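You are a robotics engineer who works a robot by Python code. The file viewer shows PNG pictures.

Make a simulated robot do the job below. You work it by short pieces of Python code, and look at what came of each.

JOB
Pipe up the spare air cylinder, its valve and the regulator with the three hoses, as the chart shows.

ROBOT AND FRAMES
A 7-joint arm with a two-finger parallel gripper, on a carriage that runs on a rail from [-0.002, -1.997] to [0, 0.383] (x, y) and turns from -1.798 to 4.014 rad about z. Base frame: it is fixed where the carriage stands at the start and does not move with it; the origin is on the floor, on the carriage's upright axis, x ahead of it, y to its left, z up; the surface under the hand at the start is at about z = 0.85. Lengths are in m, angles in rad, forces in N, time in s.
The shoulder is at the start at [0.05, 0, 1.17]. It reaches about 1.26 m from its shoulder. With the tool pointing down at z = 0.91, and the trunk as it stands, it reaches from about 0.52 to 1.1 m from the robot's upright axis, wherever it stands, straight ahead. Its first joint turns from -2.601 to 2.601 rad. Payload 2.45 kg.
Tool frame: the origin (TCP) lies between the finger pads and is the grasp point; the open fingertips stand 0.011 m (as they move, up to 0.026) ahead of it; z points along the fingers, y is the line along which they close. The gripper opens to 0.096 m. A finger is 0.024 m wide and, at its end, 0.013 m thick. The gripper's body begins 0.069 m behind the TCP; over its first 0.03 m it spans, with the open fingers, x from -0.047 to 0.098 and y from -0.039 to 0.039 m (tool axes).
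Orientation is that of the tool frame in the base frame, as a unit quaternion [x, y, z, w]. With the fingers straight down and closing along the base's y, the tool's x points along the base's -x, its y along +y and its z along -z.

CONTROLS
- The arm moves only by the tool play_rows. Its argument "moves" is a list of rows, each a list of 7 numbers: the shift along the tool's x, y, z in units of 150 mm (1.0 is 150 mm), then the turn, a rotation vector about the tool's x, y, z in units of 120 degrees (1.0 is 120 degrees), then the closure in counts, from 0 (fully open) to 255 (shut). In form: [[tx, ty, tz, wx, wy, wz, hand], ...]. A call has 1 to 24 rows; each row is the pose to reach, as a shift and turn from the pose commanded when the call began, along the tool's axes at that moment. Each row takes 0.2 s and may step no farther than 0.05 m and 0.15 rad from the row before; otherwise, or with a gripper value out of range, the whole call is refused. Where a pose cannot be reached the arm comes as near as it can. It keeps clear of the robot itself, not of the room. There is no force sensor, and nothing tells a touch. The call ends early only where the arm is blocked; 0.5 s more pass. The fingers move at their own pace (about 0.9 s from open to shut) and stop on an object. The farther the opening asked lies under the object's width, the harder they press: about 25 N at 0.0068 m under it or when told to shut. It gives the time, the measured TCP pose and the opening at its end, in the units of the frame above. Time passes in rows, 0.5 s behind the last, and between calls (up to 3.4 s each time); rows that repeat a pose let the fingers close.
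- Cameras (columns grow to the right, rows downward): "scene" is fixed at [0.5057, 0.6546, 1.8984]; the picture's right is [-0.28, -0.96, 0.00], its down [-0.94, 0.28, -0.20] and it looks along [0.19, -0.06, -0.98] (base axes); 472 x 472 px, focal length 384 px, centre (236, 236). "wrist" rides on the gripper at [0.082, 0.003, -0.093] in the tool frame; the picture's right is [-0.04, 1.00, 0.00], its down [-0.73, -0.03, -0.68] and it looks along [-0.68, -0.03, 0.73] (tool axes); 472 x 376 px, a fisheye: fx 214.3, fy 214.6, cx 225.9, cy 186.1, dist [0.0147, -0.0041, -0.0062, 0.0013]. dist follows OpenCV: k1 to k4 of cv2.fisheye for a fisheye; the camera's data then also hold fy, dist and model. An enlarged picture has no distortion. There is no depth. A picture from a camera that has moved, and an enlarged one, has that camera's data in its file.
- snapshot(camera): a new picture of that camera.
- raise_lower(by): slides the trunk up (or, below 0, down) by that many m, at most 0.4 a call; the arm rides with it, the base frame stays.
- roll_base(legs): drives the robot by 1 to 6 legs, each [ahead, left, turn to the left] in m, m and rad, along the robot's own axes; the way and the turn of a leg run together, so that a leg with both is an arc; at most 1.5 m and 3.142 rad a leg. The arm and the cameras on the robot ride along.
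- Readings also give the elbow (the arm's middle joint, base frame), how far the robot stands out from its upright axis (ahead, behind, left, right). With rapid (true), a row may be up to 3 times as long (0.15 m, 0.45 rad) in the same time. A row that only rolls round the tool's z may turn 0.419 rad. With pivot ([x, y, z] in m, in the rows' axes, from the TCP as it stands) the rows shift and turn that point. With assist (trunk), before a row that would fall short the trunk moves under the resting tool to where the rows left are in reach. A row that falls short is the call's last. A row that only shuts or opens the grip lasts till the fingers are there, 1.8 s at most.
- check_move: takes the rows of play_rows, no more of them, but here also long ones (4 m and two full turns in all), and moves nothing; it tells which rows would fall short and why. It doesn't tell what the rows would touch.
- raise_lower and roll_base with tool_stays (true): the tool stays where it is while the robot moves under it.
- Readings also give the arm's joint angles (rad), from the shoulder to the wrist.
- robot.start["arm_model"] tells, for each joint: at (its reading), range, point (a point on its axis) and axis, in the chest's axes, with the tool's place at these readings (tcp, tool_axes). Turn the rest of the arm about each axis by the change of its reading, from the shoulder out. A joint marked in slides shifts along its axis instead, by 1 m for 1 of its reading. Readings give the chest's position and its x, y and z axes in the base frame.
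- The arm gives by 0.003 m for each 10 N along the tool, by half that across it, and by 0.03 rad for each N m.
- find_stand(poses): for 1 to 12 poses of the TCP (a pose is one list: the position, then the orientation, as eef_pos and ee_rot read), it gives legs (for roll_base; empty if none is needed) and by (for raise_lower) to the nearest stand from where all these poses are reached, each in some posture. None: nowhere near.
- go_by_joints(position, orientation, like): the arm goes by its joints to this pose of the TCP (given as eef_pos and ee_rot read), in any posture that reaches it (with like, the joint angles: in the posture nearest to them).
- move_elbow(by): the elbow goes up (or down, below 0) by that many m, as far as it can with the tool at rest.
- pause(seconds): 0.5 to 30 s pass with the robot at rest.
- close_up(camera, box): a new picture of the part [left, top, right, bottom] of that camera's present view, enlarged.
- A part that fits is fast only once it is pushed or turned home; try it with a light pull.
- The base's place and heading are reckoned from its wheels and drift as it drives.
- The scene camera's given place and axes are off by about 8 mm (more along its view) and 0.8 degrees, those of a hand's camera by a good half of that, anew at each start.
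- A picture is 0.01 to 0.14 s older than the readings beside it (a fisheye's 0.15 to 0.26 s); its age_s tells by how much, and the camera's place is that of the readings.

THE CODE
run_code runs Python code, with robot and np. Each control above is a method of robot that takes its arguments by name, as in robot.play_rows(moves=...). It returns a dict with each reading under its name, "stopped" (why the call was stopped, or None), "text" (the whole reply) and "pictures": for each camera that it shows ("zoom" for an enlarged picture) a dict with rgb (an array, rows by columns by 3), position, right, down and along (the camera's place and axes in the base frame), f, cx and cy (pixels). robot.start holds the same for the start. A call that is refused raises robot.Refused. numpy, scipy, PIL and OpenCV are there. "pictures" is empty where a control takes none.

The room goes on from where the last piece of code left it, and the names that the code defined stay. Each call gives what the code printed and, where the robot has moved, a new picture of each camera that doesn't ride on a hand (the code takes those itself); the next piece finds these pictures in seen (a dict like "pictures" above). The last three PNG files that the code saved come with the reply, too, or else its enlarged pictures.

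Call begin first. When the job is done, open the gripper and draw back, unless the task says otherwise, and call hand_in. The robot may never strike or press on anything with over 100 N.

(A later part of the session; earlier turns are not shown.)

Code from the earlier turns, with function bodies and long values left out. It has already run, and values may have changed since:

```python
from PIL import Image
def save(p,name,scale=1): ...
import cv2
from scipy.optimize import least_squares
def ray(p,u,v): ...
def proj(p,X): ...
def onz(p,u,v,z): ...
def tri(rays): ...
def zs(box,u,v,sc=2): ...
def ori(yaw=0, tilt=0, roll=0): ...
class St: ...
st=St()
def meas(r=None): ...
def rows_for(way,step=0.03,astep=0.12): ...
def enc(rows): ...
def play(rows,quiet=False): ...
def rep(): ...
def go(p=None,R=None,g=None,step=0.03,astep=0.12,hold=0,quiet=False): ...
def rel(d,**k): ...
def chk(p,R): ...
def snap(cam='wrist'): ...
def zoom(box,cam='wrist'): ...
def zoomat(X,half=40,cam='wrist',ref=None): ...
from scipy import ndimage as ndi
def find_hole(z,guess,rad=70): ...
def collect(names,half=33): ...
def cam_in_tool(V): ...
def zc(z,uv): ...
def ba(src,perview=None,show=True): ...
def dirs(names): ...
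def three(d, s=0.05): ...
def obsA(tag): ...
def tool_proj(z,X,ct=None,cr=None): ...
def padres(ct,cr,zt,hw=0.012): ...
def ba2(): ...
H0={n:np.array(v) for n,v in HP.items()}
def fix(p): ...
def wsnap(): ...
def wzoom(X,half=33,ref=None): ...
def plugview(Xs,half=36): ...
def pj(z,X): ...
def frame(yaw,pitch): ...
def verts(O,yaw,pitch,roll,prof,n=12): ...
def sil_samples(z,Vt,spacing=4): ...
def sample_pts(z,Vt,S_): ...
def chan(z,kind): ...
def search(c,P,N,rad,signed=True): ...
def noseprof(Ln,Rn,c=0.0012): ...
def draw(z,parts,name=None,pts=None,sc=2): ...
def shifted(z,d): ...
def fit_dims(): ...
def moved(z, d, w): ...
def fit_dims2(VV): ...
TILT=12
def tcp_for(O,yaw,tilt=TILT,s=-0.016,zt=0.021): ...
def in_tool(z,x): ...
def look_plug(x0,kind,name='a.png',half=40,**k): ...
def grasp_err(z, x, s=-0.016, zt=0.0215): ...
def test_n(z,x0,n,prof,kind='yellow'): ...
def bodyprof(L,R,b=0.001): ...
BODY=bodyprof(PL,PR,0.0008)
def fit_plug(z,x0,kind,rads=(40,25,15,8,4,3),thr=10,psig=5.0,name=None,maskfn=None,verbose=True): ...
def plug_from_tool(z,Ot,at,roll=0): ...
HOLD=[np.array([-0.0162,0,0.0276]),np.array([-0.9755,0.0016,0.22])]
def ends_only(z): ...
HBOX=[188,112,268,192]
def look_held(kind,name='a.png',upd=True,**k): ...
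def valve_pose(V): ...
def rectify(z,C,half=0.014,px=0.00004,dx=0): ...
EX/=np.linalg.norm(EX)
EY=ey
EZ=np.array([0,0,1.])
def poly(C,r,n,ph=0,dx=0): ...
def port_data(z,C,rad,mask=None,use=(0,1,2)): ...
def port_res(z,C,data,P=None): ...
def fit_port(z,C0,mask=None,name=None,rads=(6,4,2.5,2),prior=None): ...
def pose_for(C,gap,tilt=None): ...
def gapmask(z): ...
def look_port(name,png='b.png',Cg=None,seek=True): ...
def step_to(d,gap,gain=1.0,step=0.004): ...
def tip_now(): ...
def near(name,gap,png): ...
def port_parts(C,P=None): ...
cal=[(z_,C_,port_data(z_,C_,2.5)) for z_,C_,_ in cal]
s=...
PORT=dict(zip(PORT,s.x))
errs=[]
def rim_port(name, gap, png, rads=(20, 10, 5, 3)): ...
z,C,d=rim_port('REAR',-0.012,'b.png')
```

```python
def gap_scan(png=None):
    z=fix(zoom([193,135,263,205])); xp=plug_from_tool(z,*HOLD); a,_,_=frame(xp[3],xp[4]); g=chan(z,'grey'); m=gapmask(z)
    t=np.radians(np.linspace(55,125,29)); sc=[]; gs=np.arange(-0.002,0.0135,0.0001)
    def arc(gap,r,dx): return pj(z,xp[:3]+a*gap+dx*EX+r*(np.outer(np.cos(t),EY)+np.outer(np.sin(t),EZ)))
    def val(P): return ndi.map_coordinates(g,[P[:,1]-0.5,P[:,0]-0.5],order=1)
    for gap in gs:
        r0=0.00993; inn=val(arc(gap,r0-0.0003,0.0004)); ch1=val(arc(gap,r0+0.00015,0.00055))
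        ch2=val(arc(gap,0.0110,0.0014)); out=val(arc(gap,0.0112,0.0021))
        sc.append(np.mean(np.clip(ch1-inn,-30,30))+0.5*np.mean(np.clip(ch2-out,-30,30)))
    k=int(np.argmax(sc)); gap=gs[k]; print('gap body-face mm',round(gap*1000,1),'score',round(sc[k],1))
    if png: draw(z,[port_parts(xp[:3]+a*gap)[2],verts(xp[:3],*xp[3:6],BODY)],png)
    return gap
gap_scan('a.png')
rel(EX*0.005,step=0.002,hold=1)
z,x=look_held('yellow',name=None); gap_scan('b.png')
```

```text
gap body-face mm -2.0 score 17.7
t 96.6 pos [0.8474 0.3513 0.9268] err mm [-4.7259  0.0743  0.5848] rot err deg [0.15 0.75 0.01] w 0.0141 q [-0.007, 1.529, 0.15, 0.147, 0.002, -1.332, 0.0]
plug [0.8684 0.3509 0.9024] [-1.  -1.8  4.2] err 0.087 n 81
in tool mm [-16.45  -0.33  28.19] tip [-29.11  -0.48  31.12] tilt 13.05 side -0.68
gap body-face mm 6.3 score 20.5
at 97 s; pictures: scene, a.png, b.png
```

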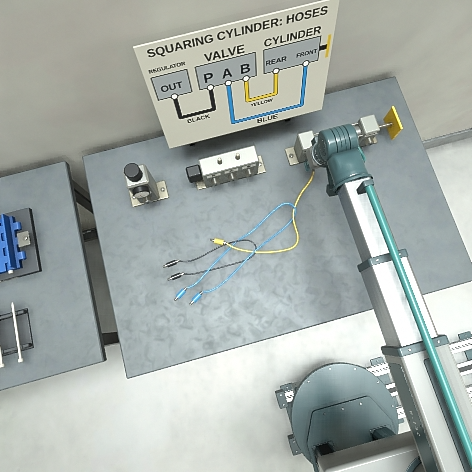

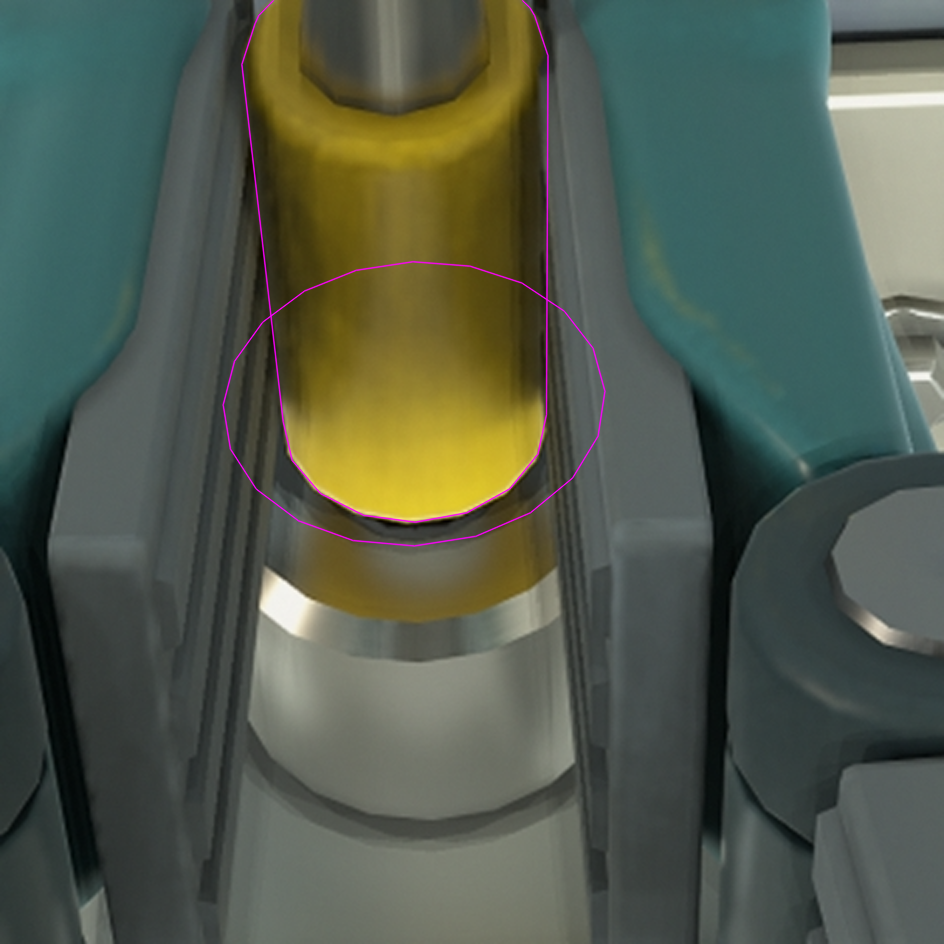

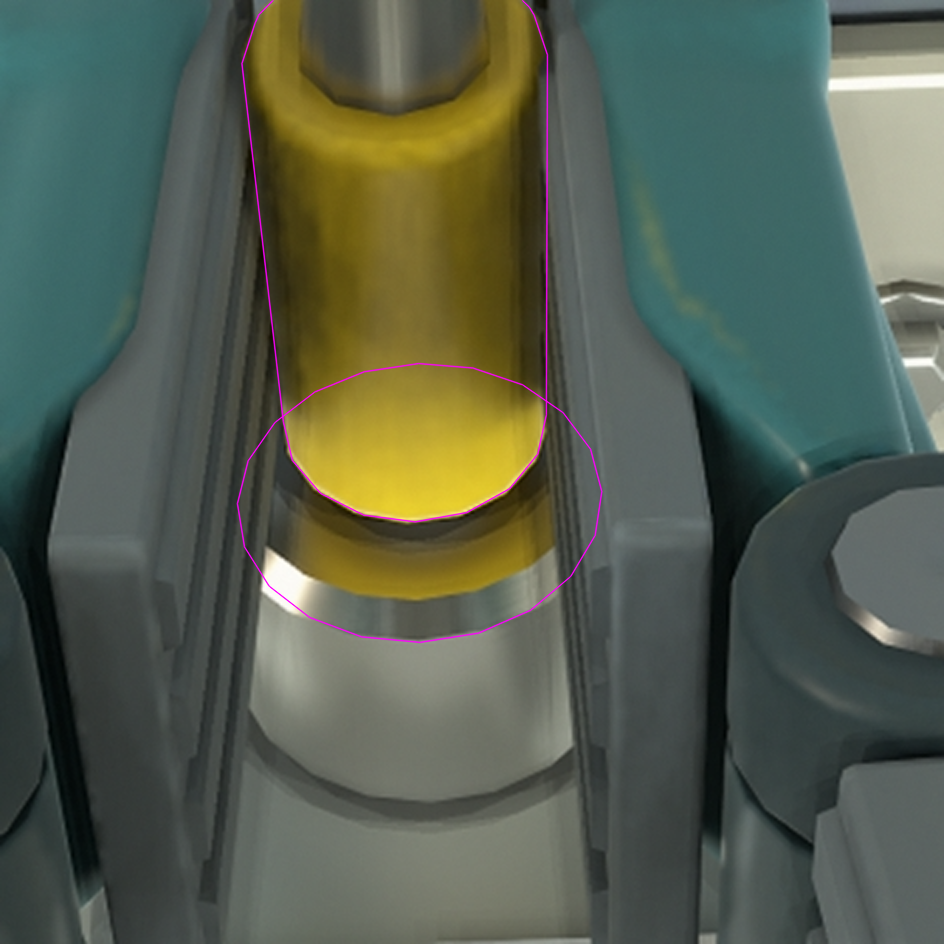

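```python
def gap_scan(png=None,z=None):
    z=z or fix(zoom([193,135,263,205])); xp=plug_from_tool(z,*HOLD); a,_,_=frame(xp[3],xp[4])
    im=cv2.GaussianBlur(np.asarray(z['rgb']).astype(np.float32),(0,0),0.8)
    G=np.sqrt((cv2.Sobel(im,cv2.CV_32F,0,1)**2+cv2.Sobel(im,cv2.CV_32F,1,0)**2).sum(2))/8
    t=np.radians(np.linspace(60,120,31)); gs=np.arange(-0.001,0.0135,0.0001)
    def e(gap,r,dx):
        P=pj(z,xp[:3]+a*gap+dx*EX+r*(np.outer(np.cos(t),EY)+np.outer(np.sin(t),EZ)))
        return np.mean(np.minimum(ndi.map_coordinates(G,[P[:,1]-0.5,P[:,0]-0.5],order=1),12))
    e1=np.array([e(g,0.0099,0.00037) for g in gs]); e2=np.array([e(g,0.0112,0.0018) for g in gs])
    e2=ndi.maximum_filter1d(e2,7); sc=e1+e2
    k=int(np.argmax(sc)); gap=gs[k]; print('gap body-face mm',round(gap*1000,1),'score',e1[k].round(1),e2[k].round(1))
    if png: draw(z,[port_parts(xp[:3]+a*gap)[2],verts(xp[:3],*xp[3:6],BODY)],png)
    return gap
gap_scan('a.png')
rel(EX*0.004,step=0.002,hold=1)
z,x=look_held('yellow',name=None); gap_scan('b.png')
```

```text
gap body-face mm 2.6 score 12.0 11.0
t 97.4 pos [0.8485 0.3521 0.9252] err mm [-7.6258  0.8983 -1.0152] rot err deg [0.25 0.98 0.14] w 0.0141 q [-0.007, 1.529, 0.152, 0.148, 0.003, -1.339, -0.002]
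plug [0.8673 0.3528 0.9081] [ 2.5 20.   2.5] err 0.264 n 50
in tool mm [-14.74   0.39  21.19] tip [-27.57   1.    19.17] tilt -8.97 side 2.68
gap body-face mm 7.1 score 10.2 6.1
at 97 s; pictures: scene, a.png, b.png
```

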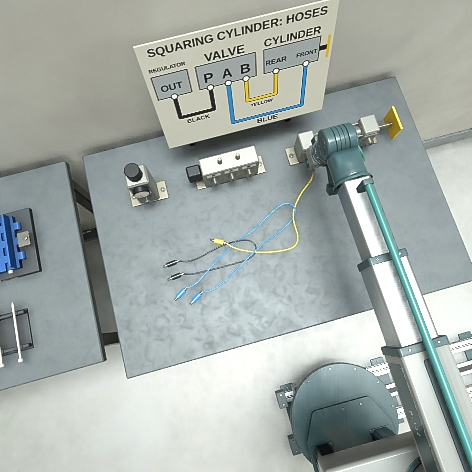

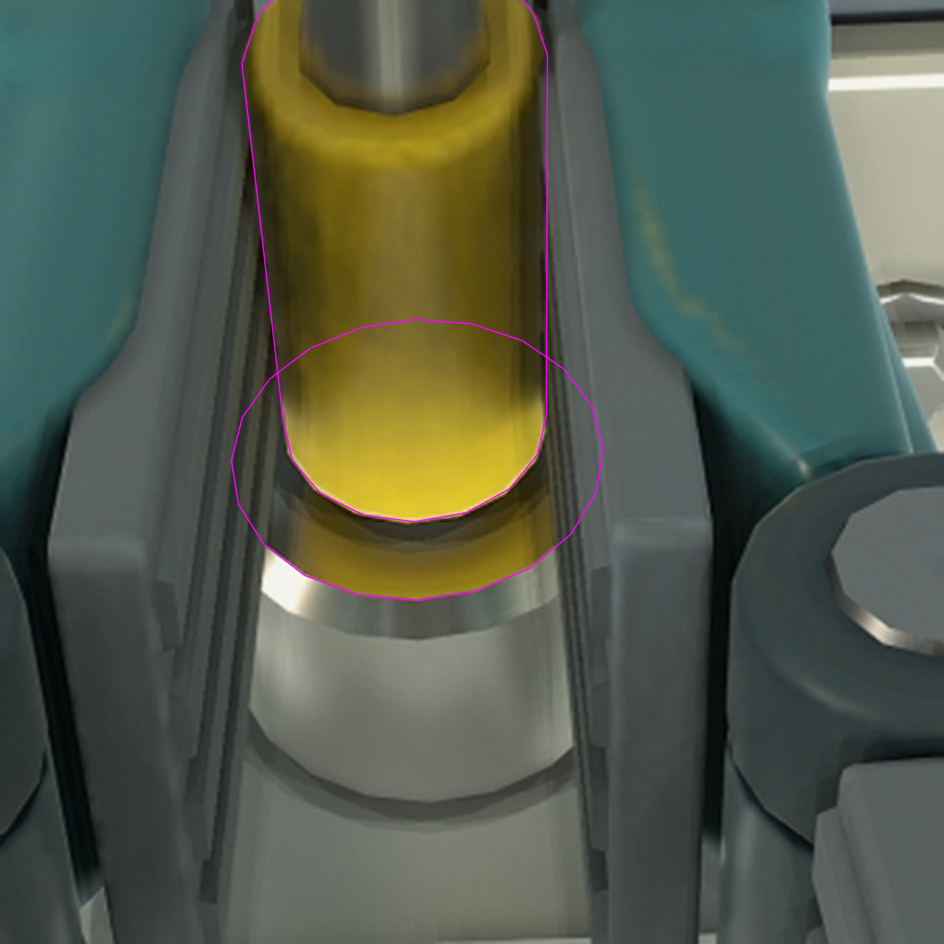

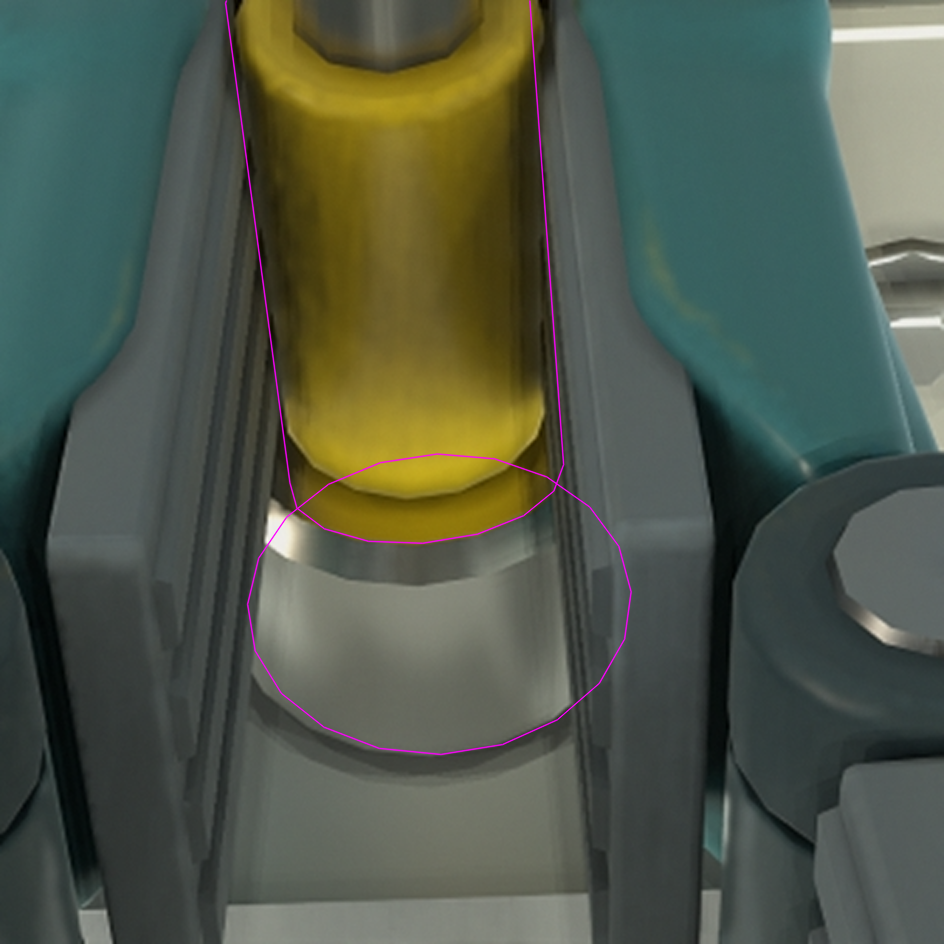

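```python
HOLD[:]=[np.array([-0.0145,-0.00033,0.0278]),np.array([-np.cos(np.radians(11.5)),-0.01,np.sin(np.radians(11.5))])]
def look_held(kind,name='a.png',upd=True,rads=(10,6,4,3),**k):
    z=fix(zoom(HBOX)); x0=plug_from_tool(z,*HOLD)
    x=fit_plug(z,x0,kind,rads=rads,name=None,verbose=False,**k)
    x=fit_plug(z,x,kind,rads=(4,3,3),name=name,maskfn=ends_only(z),**k)
    Ot,at=in_tool(z,x); print('in tool mm',(Ot*1000).round(2),'tip',((Ot+0.013*at)*1000).round(2),'tilt',np.degrees(np.arcsin(at[2])).round(2),'side',np.degrees(np.arcsin(at[1])).round(2))
    if upd and np.linalg.norm(Ot-HOLD[0])<0.005 and abs(at[2]-HOLD[1][2])<0.12: HOLD[:]=[Ot,at]
    return z,x
ims=[]
def seat_pic():
    z=fix(zoom([193,125,263,195])); ims.append(np.asarray(z['rgb']).astype(np.uint8)); Image.fromarray(np.hstack(ims[-4:])).save('c.png'); return z
z,x=look_held('yellow',name=None); gap_scan(); seat_pic()
rel(-EX*0.009,step=0.003,hold=1); z,x=look_held('yellow',name=None); gap_scan(); seat_pic()
rel(-EX*0.004,step=0.002,hold=1); z,x=look_held('yellow',name=None); gap_scan(); seat_pic()
rel(-EX*0.003,step=0.002,hold=1); z,x=look_held('yellow',name='a.png'); gap_scan('b.png'); seat_pic()
```

```text
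plug [0.8691 0.352  0.9008] [-0.5 -1.   3.2] err 0.217 n 74
in tool mm [-15.14  -0.36  28.67] tip [-27.85  -0.42  31.37] tilt 11.98 side -0.29
gap body-face mm 0.2 score 12.0 11.2
t 98.3 pos [0.8482 0.3521 0.925 ] err mm [ 1.074   0.8443 -1.2152] rot err deg [0.25 0.07 0.14] w 0.0141 q [-0.007, 1.529, 0.148, 0.145, 0.003, -1.321, -0.002]
plug [0.8686 0.3514 0.9004] [-0.5 -1.2  3.3] err 0.232 n 75
in tool mm [-14.6   -0.28  28.35] tip [-27.27  -0.33  31.29] tilt 13.1 side -0.22
gap body-face mm 0.2 score 12.0 11.3
t 99.0 pos [0.8479 0.3521 0.927 ] err mm [4.774  0.8203 0.7848] rot err deg [ 0.14 -0.52  0.13] w 0.0141 q [-0.007, 1.529, 0.147, 0.143, 0.003, -1.309, -0.002]
plug [0.8684 0.3513 0.9019] [-0.5 -0.9  2.8] err 0.225 n 75
in tool mm [-14.46  -0.27  28.13] tip [-27.11  -0.32  31.13] tilt 13.36 side -0.21
gap body-face mm 0.3 score 12.0 11.2
t 99.8 pos [0.8448 0.3524 0.9269] err mm [4.6739 1.1023 0.6848] rot err deg [ 0.03 -0.63  0.  ] w 0.0141 q [-0.007, 1.527, 0.145, 0.141, 0.003, -1.306, -0.002]
plug [0.8656 0.3522 0.9022] [-0.3  0.7  3.7] err 0.06 n 75
in tool mm [-14.86  -0.24  28.23] tip [-27.58  -0.26  30.92] tilt 11.93 side -0.05
gap body-face mm 1.5 score 12.0 10.7
at 100 s; pictures: scene, a.png, b.png, c.png
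```

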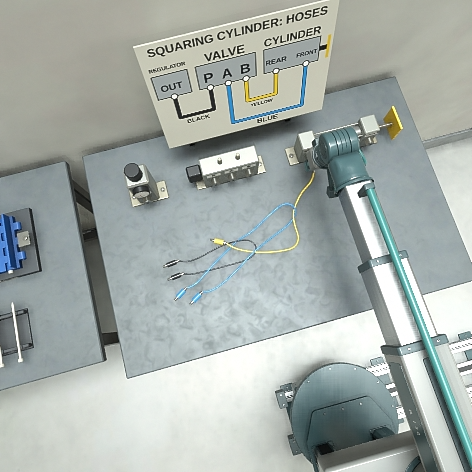

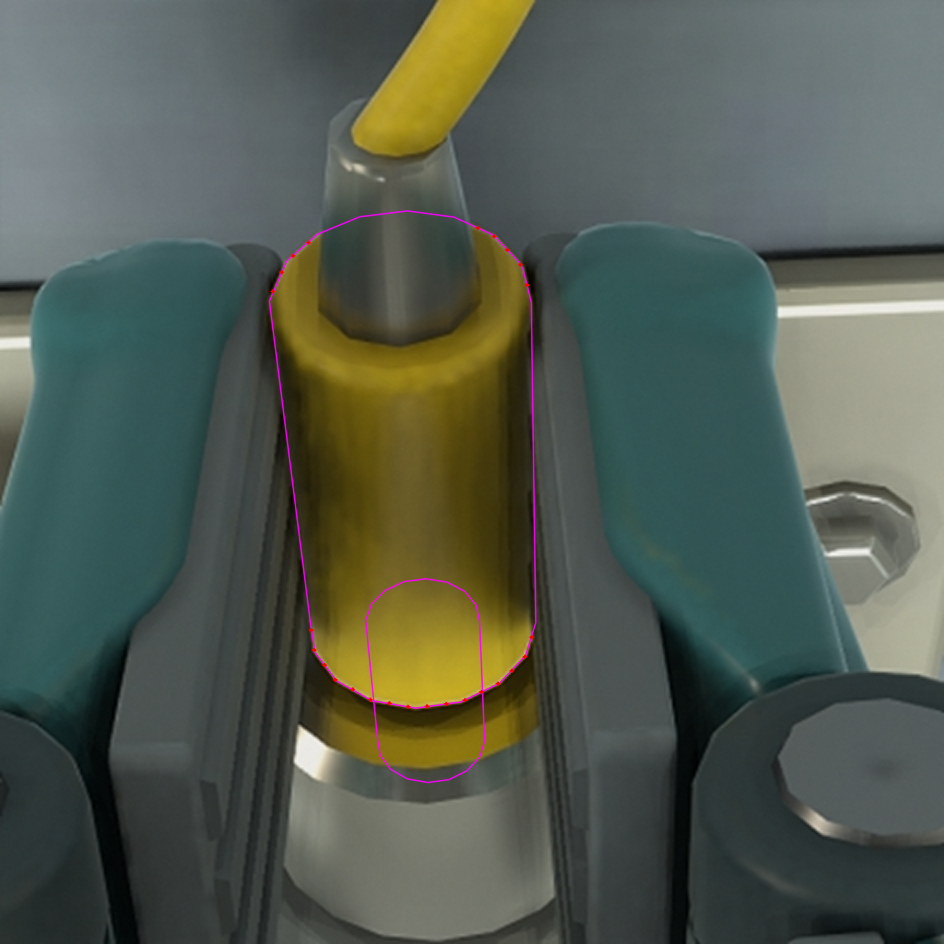

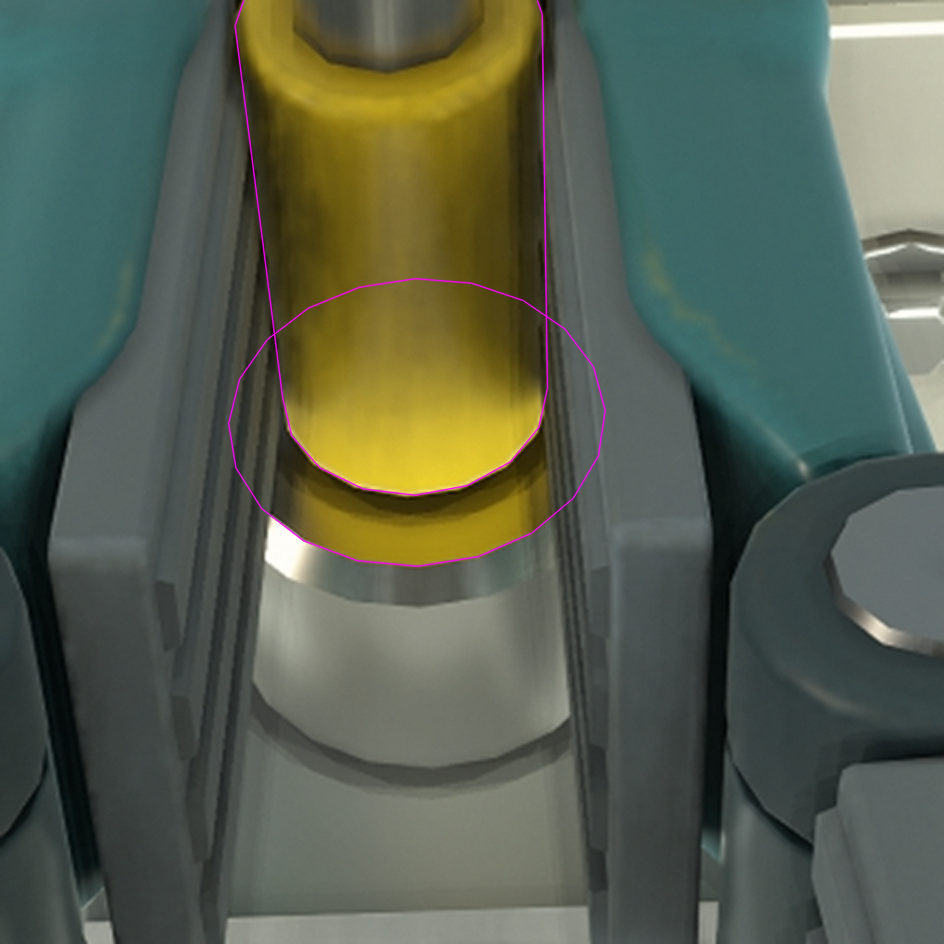

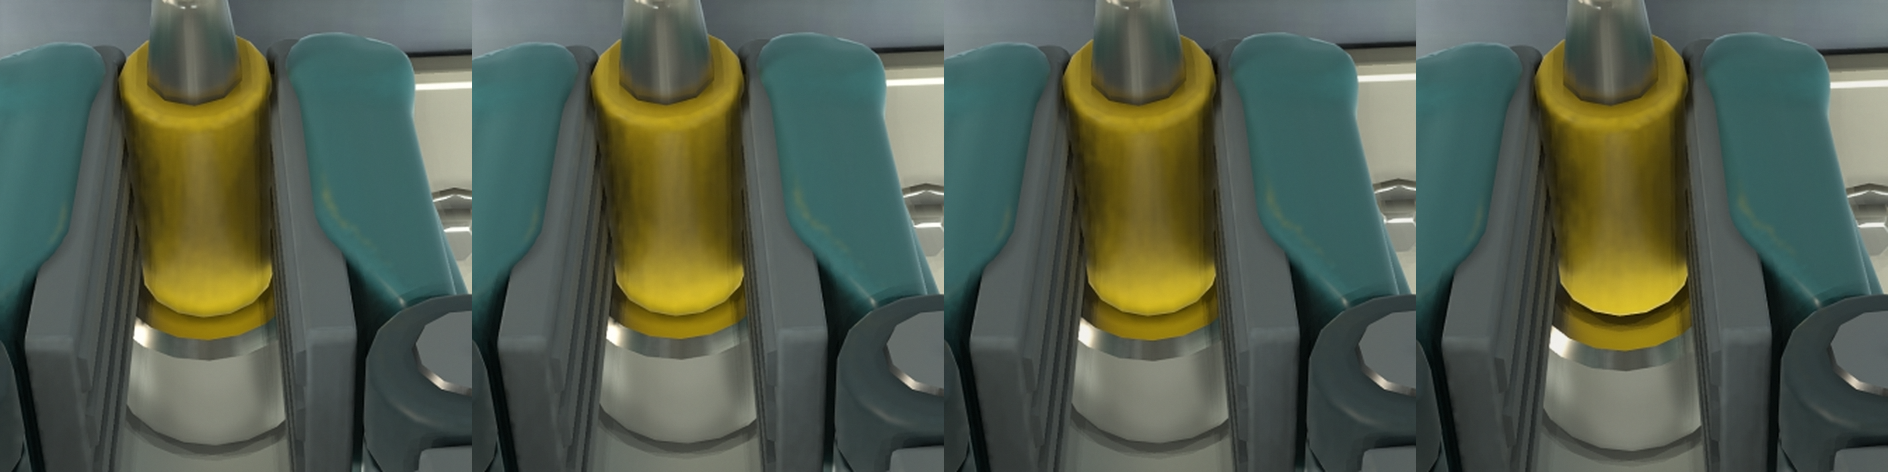

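```python
ims=[]
rel(EX*0.011,step=0.003,hold=1); z,x=look_held('yellow',name=None); gap_scan(); seat_pic()
rel(EX*0.003,step=0.002,hold=1); z,x=look_held('yellow',name=None); gap_scan(); seat_pic()
```

```text
t 101.1 pos [0.8475 0.3534 0.9275] err mm [-3.6259  2.1683  1.2848] rot err deg [ 0.16  0.64 -0.1 ] w 0.0141 q [-0.007, 1.529, 0.15, 0.147, 0.002, -1.332, 0.0]
plug [0.8678 0.352  0.9025] [-0.4 -0.3  3.3] err 0.065 n 76
in tool mm [-14.92  -0.26  28.3 ] tip [-27.65  -0.28  30.92] tilt 11.63 side -0.08
gap body-face mm 1.8 score 12.0 10.9
t 101.7 pos [0.8479 0.3534 0.9276] err mm [-6.2258  2.1863  1.3848] rot err deg [0.15 0.98 0.01] w 0.0141 q [-0.007, 1.529, 0.15, 0.147, 0.002, -1.337, 0.0]
plug [0.868  0.3522 0.9018] [-0.4 -2.   4.3] err 0.257 n 74
in tool mm [-14.57  -0.25  28.35] tip [-27.23  -0.27  31.3 ] tilt 13.12 side -0.09
gap body-face mm 0.3 score 12.0 11.4
at 102 s; pictures: scene, c.png
```

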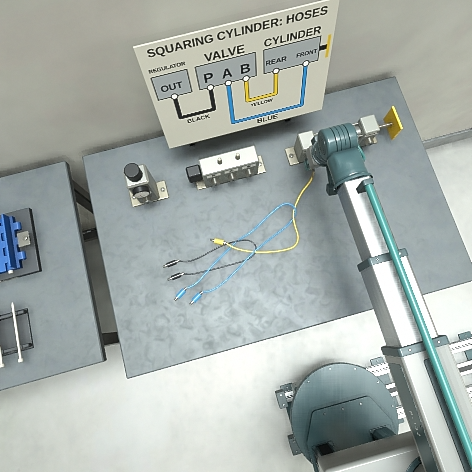

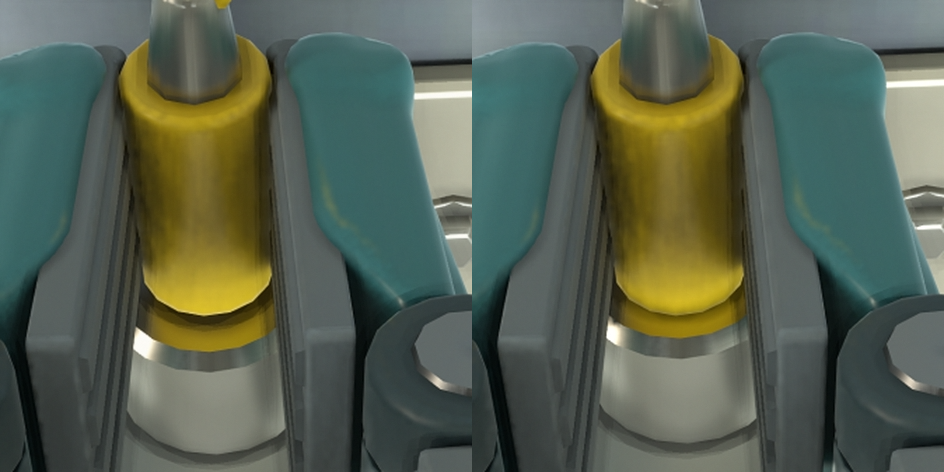

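```python
rel(-EX*0.005,step=0.003,hold=1); gap_scan()
go(g=180,hold=1)
rel([-0.006,0,0.03],step=0.01); 
rel([-0.02,0,0.02],step=0.02,hold=1)
w=wsnap(); save(w,'a.png',2); z=wzoom(H0['REAR']-EX*0.01,33,w); save(z,'b.png',2)
```

```text
t 102.4 pos [0.8478 0.3534 0.9274] err mm [-1.3259  2.1563  1.1848] rot err deg [0.04 0.41 0.  ] w 0.0141 q [-0.007, 1.529, 0.15, 0.147, 0.002, -1.326, 0.0]
gap body-face mm 0.2 score 12.0 11.4
t 103.2 pos [0.8513 0.3535 0.926 ] err mm [ 2.1741  2.2563 -0.2152] rot err deg [ 0.04 -0.06  0.  ] w 0.028 q [-0.009, 1.527, 0.15, 0.147, 0.0, -1.316, 0.002]
t 104.5 pos [0.8423 0.3539 0.956 ] err mm [-0.8259  2.6563 -0.2152] rot err deg [ 0.04 -0.06  0.  ] w 0.028 q [-0.009, 1.567, 0.145, 0.141, 0.0, -1.356, 0.002]
t 105.4 pos [0.8218 0.3534 0.9749] err mm [-1.3259  2.1563 -1.3152] rot err deg [ 0.04 -0.17  0.  ] w 0.028 q [-0.009, 1.593, 0.134, 0.131, 0.0, -1.381, 0.0]
at 105 s; pictures: scene, a.png, b.png
```

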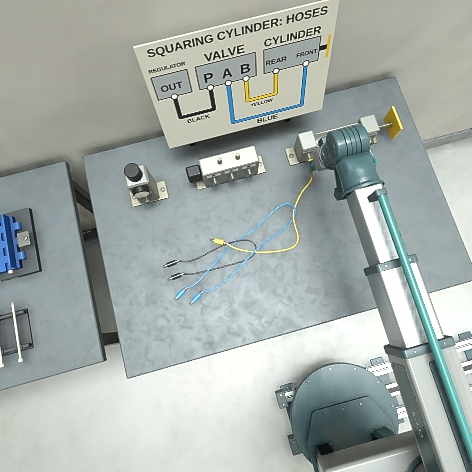

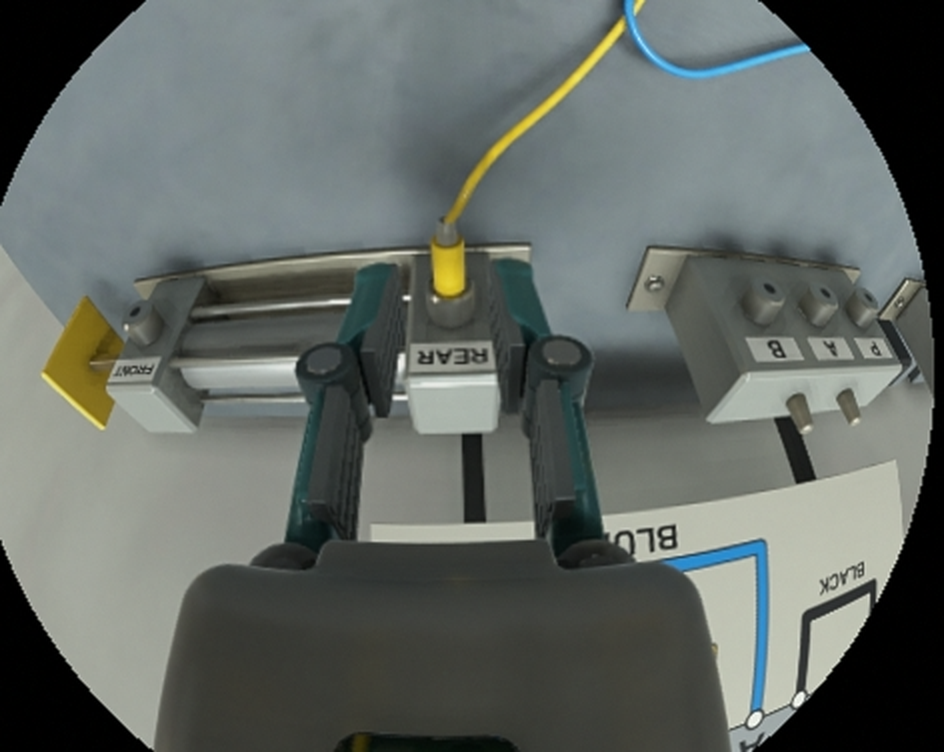

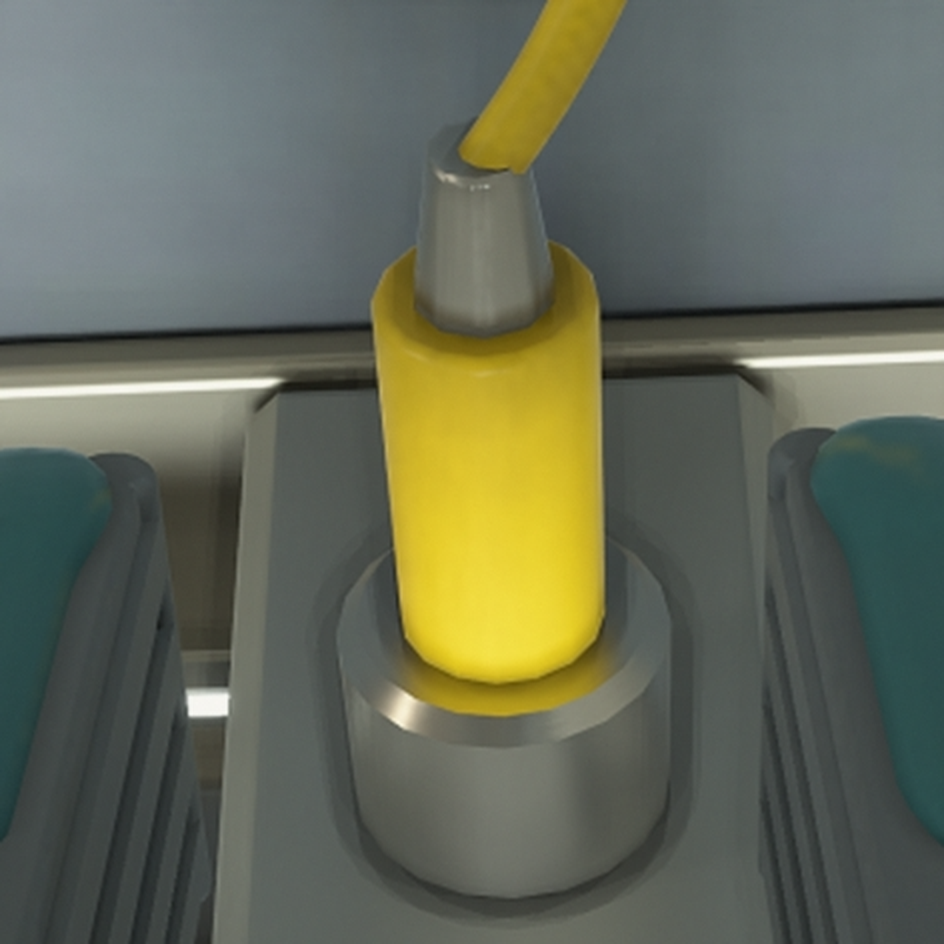

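```python
go([0.76,0.50,0.97],ori(25,12))
p,R=tcp_for([0.728,0.672,0.8535],64,zt=0.0245)
go(p+[0,0,0.04],R,hold=1)
w=wsnap(); save(w,'b.png',2)
def colour_init(w,kind,near_,zc_=0.8535):
    im=np.asarray(w['rgb']).astype(float)
    c=chan(w,kind); m=c>{'yellow':70,'blue':60}[kind]
    m=ndi.binary_opening(m,np.ones((7,7)))
    lab,n=ndi.label(m); best=None
    for i in range(1,n+1):
        ys,xs=np.nonzero(lab==i)
        if len(xs)<60: continue
        X=np.array([onz(w,u+.5,v+.5,zc_) for u,v in zip(xs[::2],ys[::2])]); c_=X.mean(0); d=np.linalg.norm(c_[:2]-np.array(near_)[:2])
        if best is None or d<best[0]: best=(d,c_,X)
    _,c_,X=best; a=np.linalg.svd(X[:,:2]-c_[:2])[2][0]
    f=-st.R.apply([1,0,0])[:2]; a=a*np.sign(a@f); yaw=np.arctan2(a[1],a[0])
    return np.r_[c_+0.013*np.r_[a,0],yaw,0,0]
x0=colour_init(w,'yellow',[0.725,0.66]); print(x0)
z,x=look_plug(x0,'yellow')
```

```text
t 107.0 pos [0.7593 0.4966 0.9713] err mm [-0.7 -3.4  1.3] rot err deg [ 0.06 -0.1   0.08] w 0.028 q [-0.194, 1.59, 0.112, 0.108, 0.056, -1.386, -0.264]
t 108.8 pos [0.7195 0.6547 0.92  ] err mm [0.7469 1.659  2.5354] rot err deg [-0.19  0.24 -0.12] w 0.028 q [-0.393, 1.517, 0.122, 0.119, 0.141, -1.367, -0.754]
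[0.7256 0.6808 0.8535 1.0886 0.     0.    ]
plug [0.7241 0.6779 0.8535] [61.9 -0.4 19.8] err 0.038 n 148
at 109 s; pictures: scene, b.png, a.png
```

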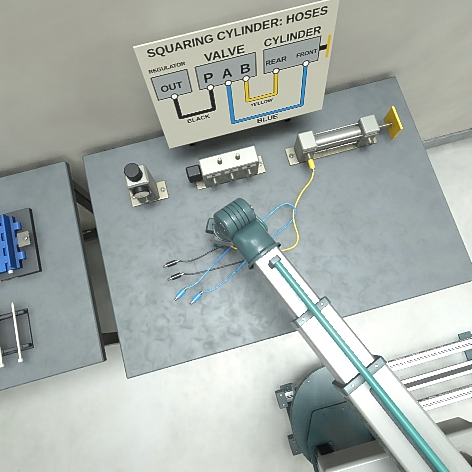

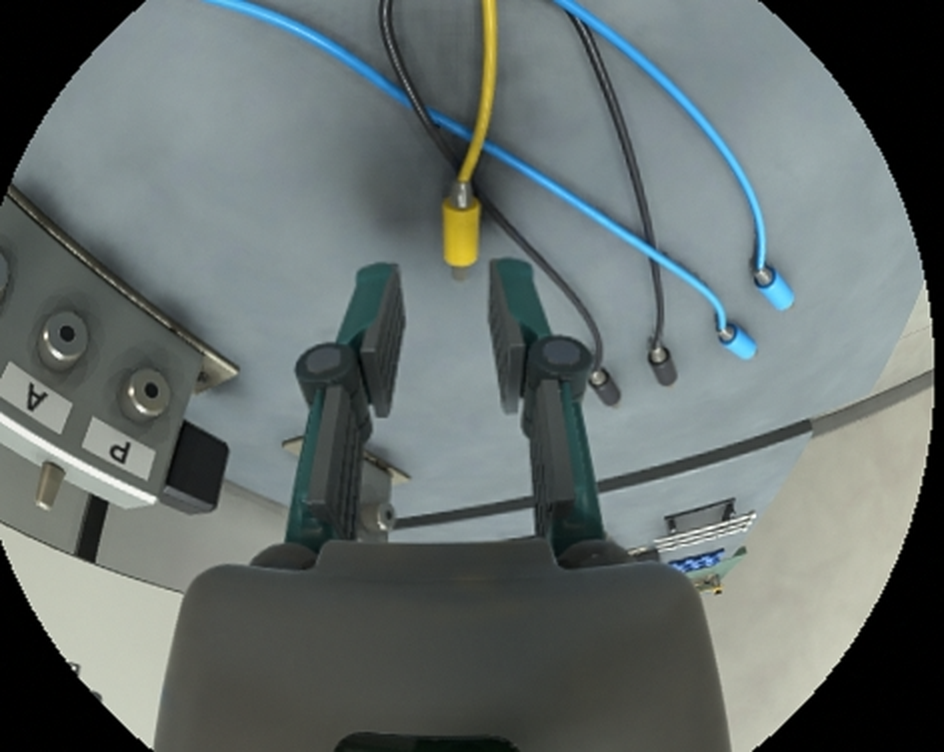

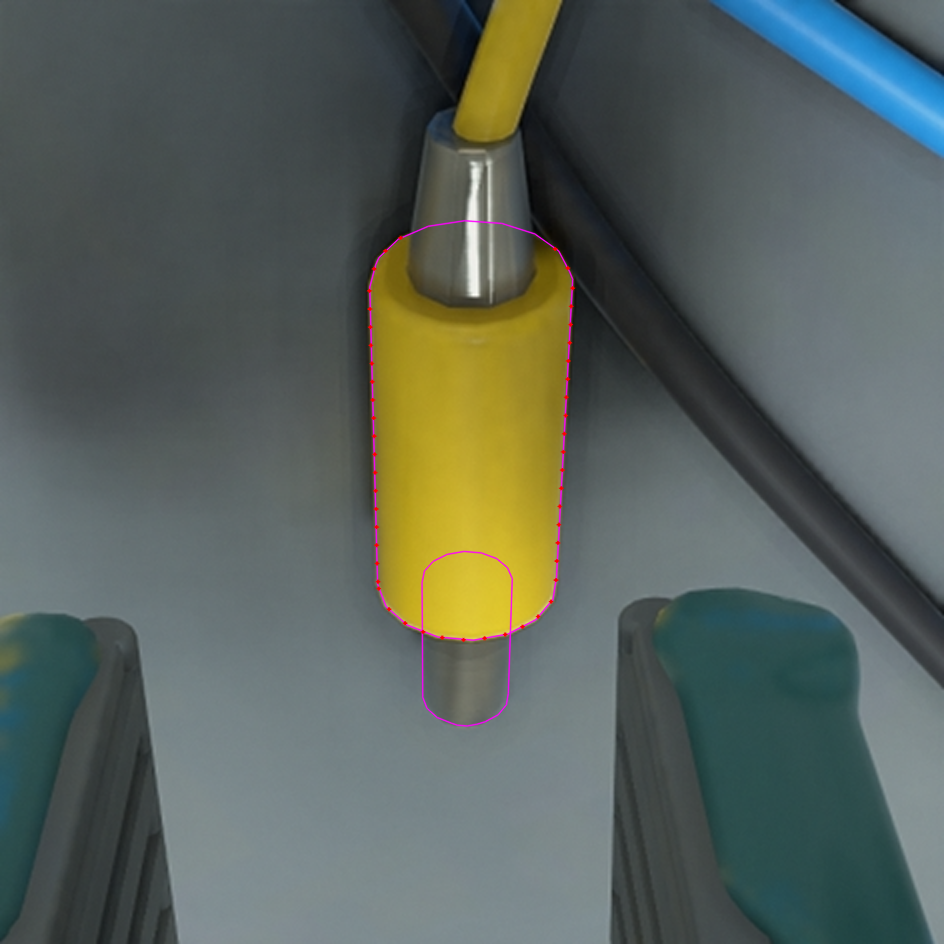

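```python
a,l,_=frame(x[3],0)
for uv in [(560,215),(640,320),(760,460),(900,610)]:
    X=onz(z,uv[0]/2,uv[1]/2,x[2]-0.0047)-x[:3]; print(round(X@a*1000,1),round(X@l*1000,1))
ZT=0.0247
e=grasp_err(z,x,0.020,ZT)-0.002*l
go(st.p+e+[0,0,0.010],ori(np.degrees(x[3]),TILT),step=0.012,hold=1)
z,x=look_plug(x,'yellow','a.png'); e=grasp_err(z,x,0.020,ZT)-0.002*l; print(e*1000)
go(st.p+e+[0,0,0.002],step=0.004,hold=1)
z,x=look_plug(x,'yellow','b.png'); e=grasp_err(z,x,0.020,ZT)-0.002*l; print(e*1000)
```

```text
-27.1 6.2
-19.1 12.3
-7.2 22.3
7.2 35.3
t 110.2 pos [0.7326 0.689  0.8861] err mm [-0.2403  1.1579  0.8596] rot err deg [-0.02  0.07  0.02] w 0.028 q [-0.429, 1.473, 0.134, 0.133, 0.136, -1.311, -0.689]
plug [0.7269 0.6767 0.8514] [60.8 -0.7 -1.9] err 0.025 n 212
[  3.1618  -0.609  -11.0675]
t 111.0 pos [0.7371 0.69   0.8784] err mm [1.098  2.7669 2.2271] rot err deg [0.08 0.13 0.03] w 0.0276 q [-0.428, 1.461, 0.138, 0.134, 0.138, -1.299, -0.695]
plug [0.7264 0.6741 0.8519] [61.  -0.9 20.5] err 0.033 n 237
[-0.8507 -3.9749 -1.8062]
at 111 s; pictures: scene, a.png, b.png
```

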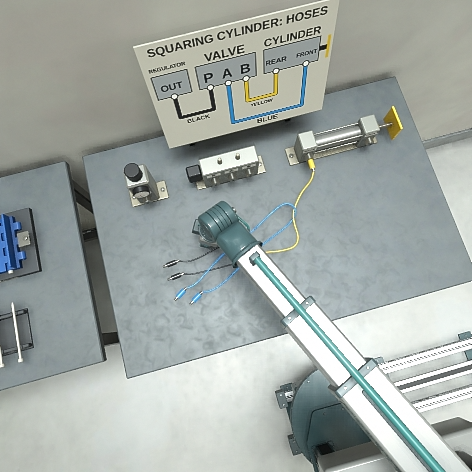

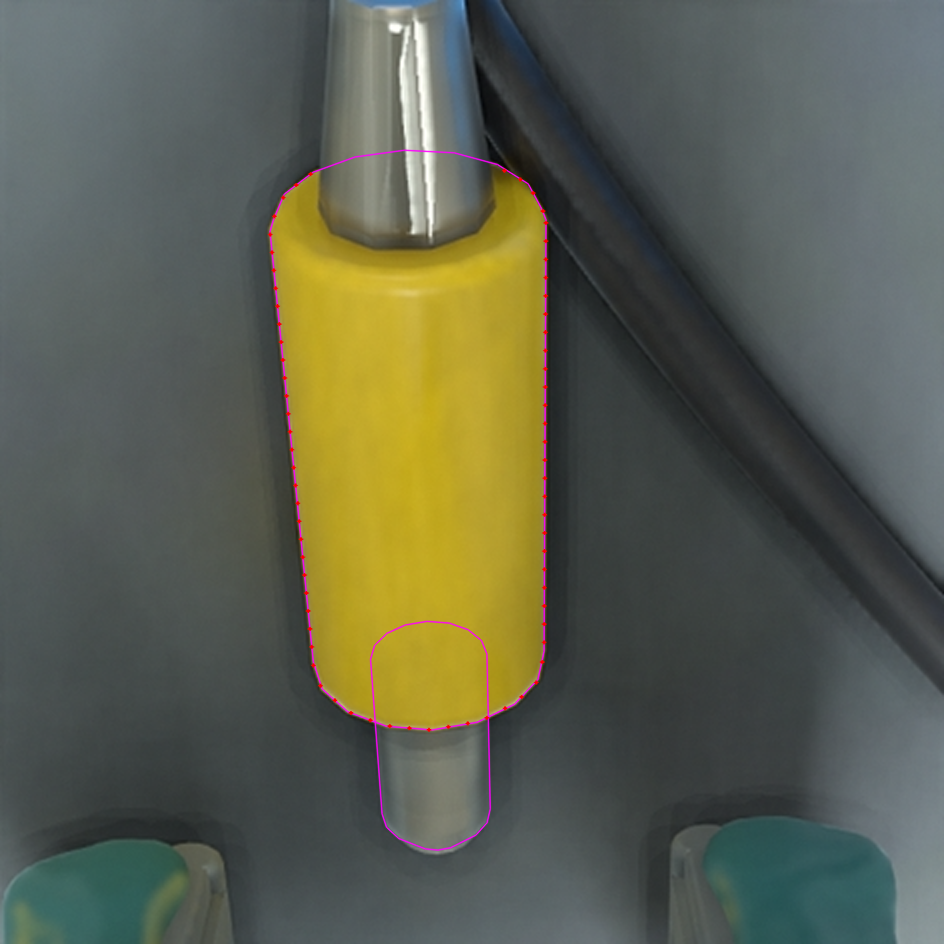

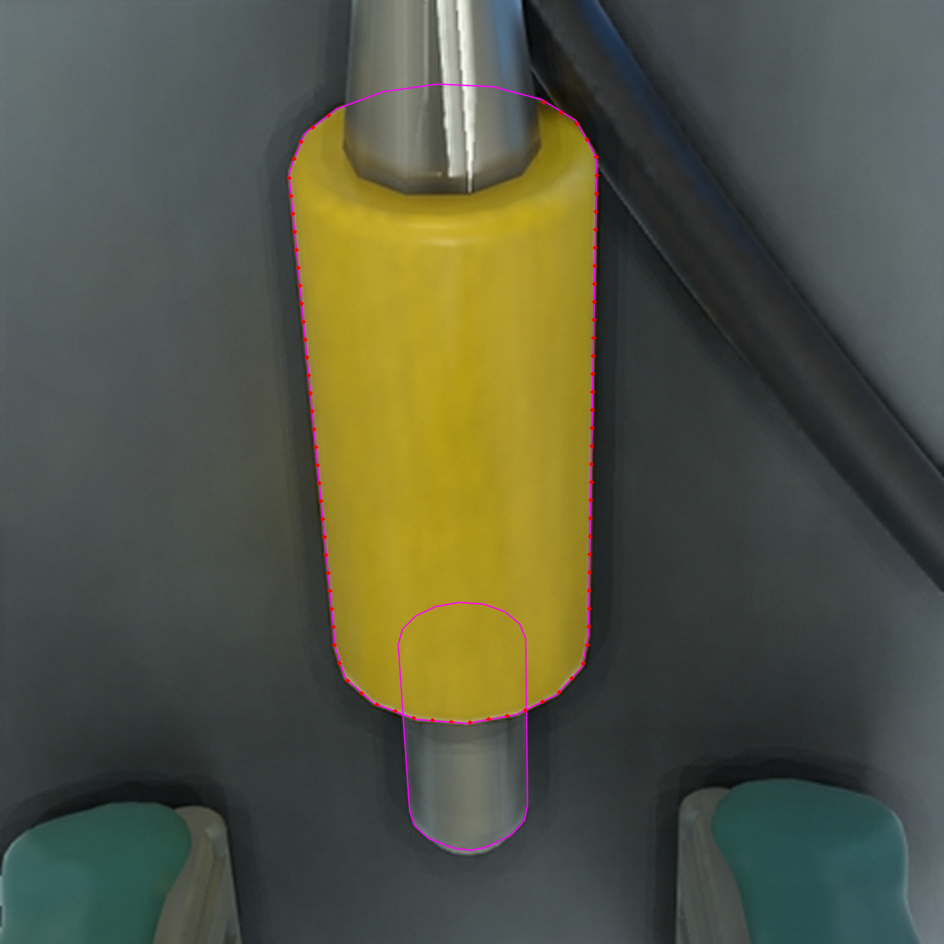

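```python
e=grasp_err(z,x,0.0,ZT); e[2]=-0.001
go(st.p+e,step=0.005,hold=1)
z,x=look_plug(x,'yellow','a.png'); e=grasp_err(z,x,-0.015,ZT); print(e*1000)
e[2]=np.clip(e[2],-0.001,0.002)
go(st.p+e,step=0.004,hold=1)
z,x=look_plug(x,'yellow','b.png'); e=grasp_err(z,x,-0.015,ZT); print(e*1000)
```

```text
t 112.4 pos [0.7246 0.6704 0.8789] err mm [0.9169 3.6866 3.7271] rot err deg [ 0.36 -0.11  0.08] w 0.0282 q [-0.408, 1.457, 0.127, 0.124, 0.143, -1.292, -0.716]
plug [0.7235 0.6734 0.8546] [61.5 -1.4 12. ] err 0.031 n 204
[-10.0297 -15.1008   0.8183]
t 113.9 pos [0.7161 0.655  0.879 ] err mm [2.4466 3.3874 3.0088] rot err deg [ 0.36 -0.11  0.08] w 0.0282 q [-0.394, 1.456, 0.12, 0.117, 0.145, -1.292, -0.733]
plug [0.7238 0.6733 0.8549] [61.6 -0.8  6.2] err 0.025 n 182
[-0.9746  0.4738  0.349 ]
at 114 s; pictures: scene, a.png, b.png
```

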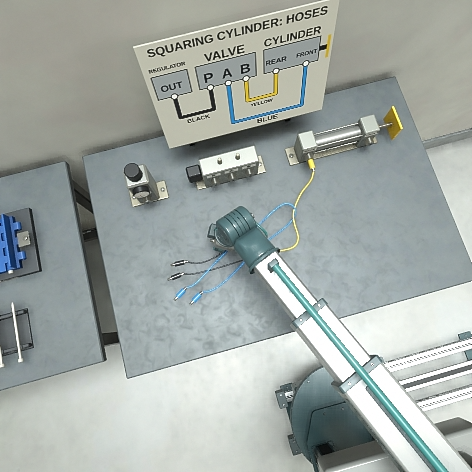

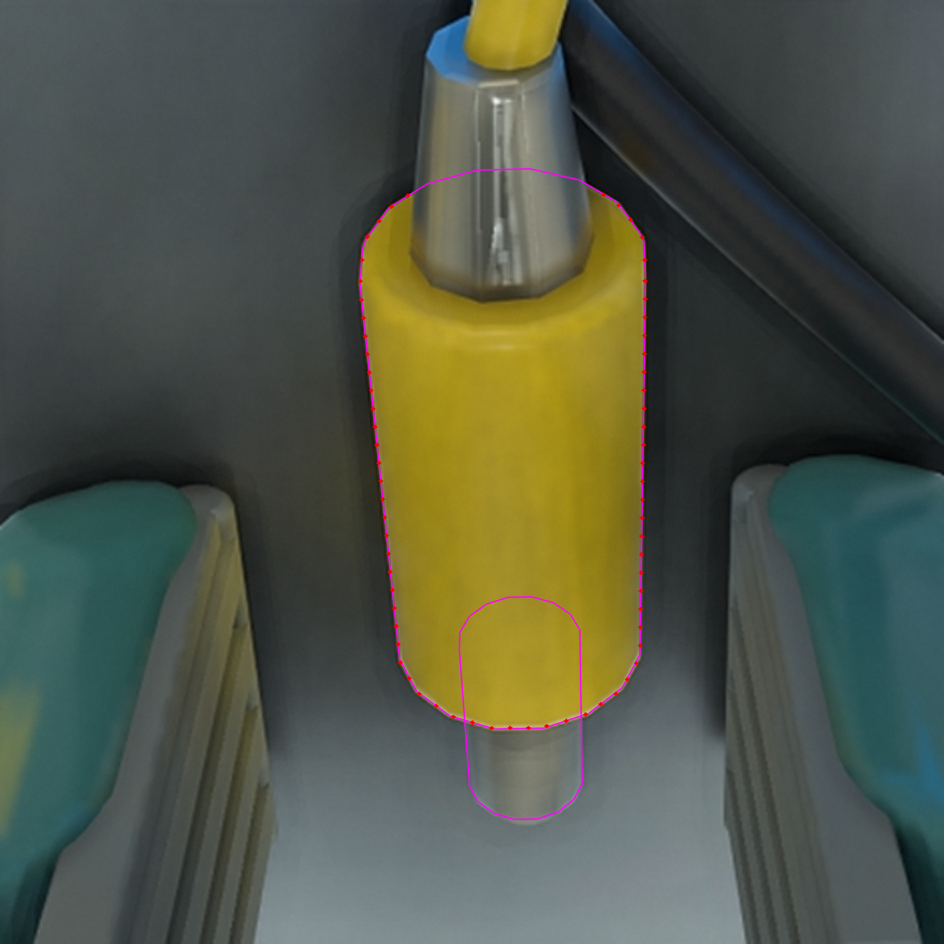

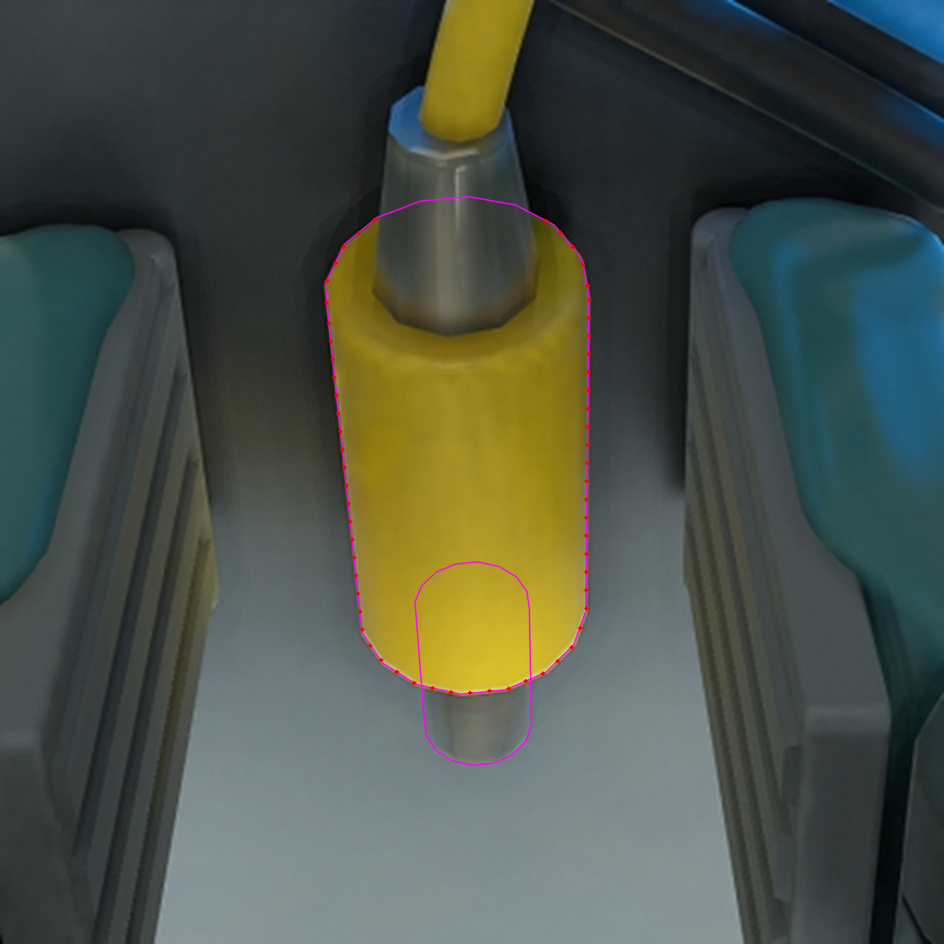

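```python
e=grasp_err(z,x,-0.017,ZT); e[2]=0.0005
go(st.p+e,step=0.004,hold=1)
z,x=look_plug(x,'yellow',None); HOLD[:]=in_tool(z,x); print(HOLD)
go(g=255,hold=1)
rel([0,0,0.05],step=0.01,hold=1)
z,x=look_held('yellow',rads=(20,12,8,4,3)); save(wsnap(),'b.png',2)
```

```text
t 114.4 pos [0.713  0.6525 0.878 ] err mm [1.2729 2.1724 1.5088] rot err deg [ 0.25 -0.18  0.17] w 0.0282 q [-0.393, 1.456, 0.119, 0.115, 0.145, -1.293, -0.733]
plug [0.7226 0.6737 0.8537] [61.5 -0.6  4.4] err 0.025 n 180
[array([-0.0173,  0.0008,  0.0283]), array([-0.9744, -0.0098,  0.2247])]
t 115.6 pos [0.7114 0.652  0.879 ] err mm [-0.3271  1.6724  2.5088] rot err deg [ 0.19 -0.08  0.17] w 0.0143 q [-0.393, 1.454, 0.119, 0.115, 0.143, -1.295, -0.733]
t 117.1 pos [0.7108 0.6513 0.9237] err mm [-0.9271  0.9724 -2.7912] rot err deg [ 0.03 -0.04  0.17] w 0.0143 q [-0.393, 1.522, 0.117, 0.113, 0.14, -1.363, -0.724]
plug [0.724  0.6751 0.899 ] [62.   0.7  3.5] err 0.054 n 74
in tool mm [-21.41  -0.33  29.85] tip [-34.15  -0.36  32.42] tilt 11.4 side -0.14
at 117 s; pictures: scene, a.png, b.png
```

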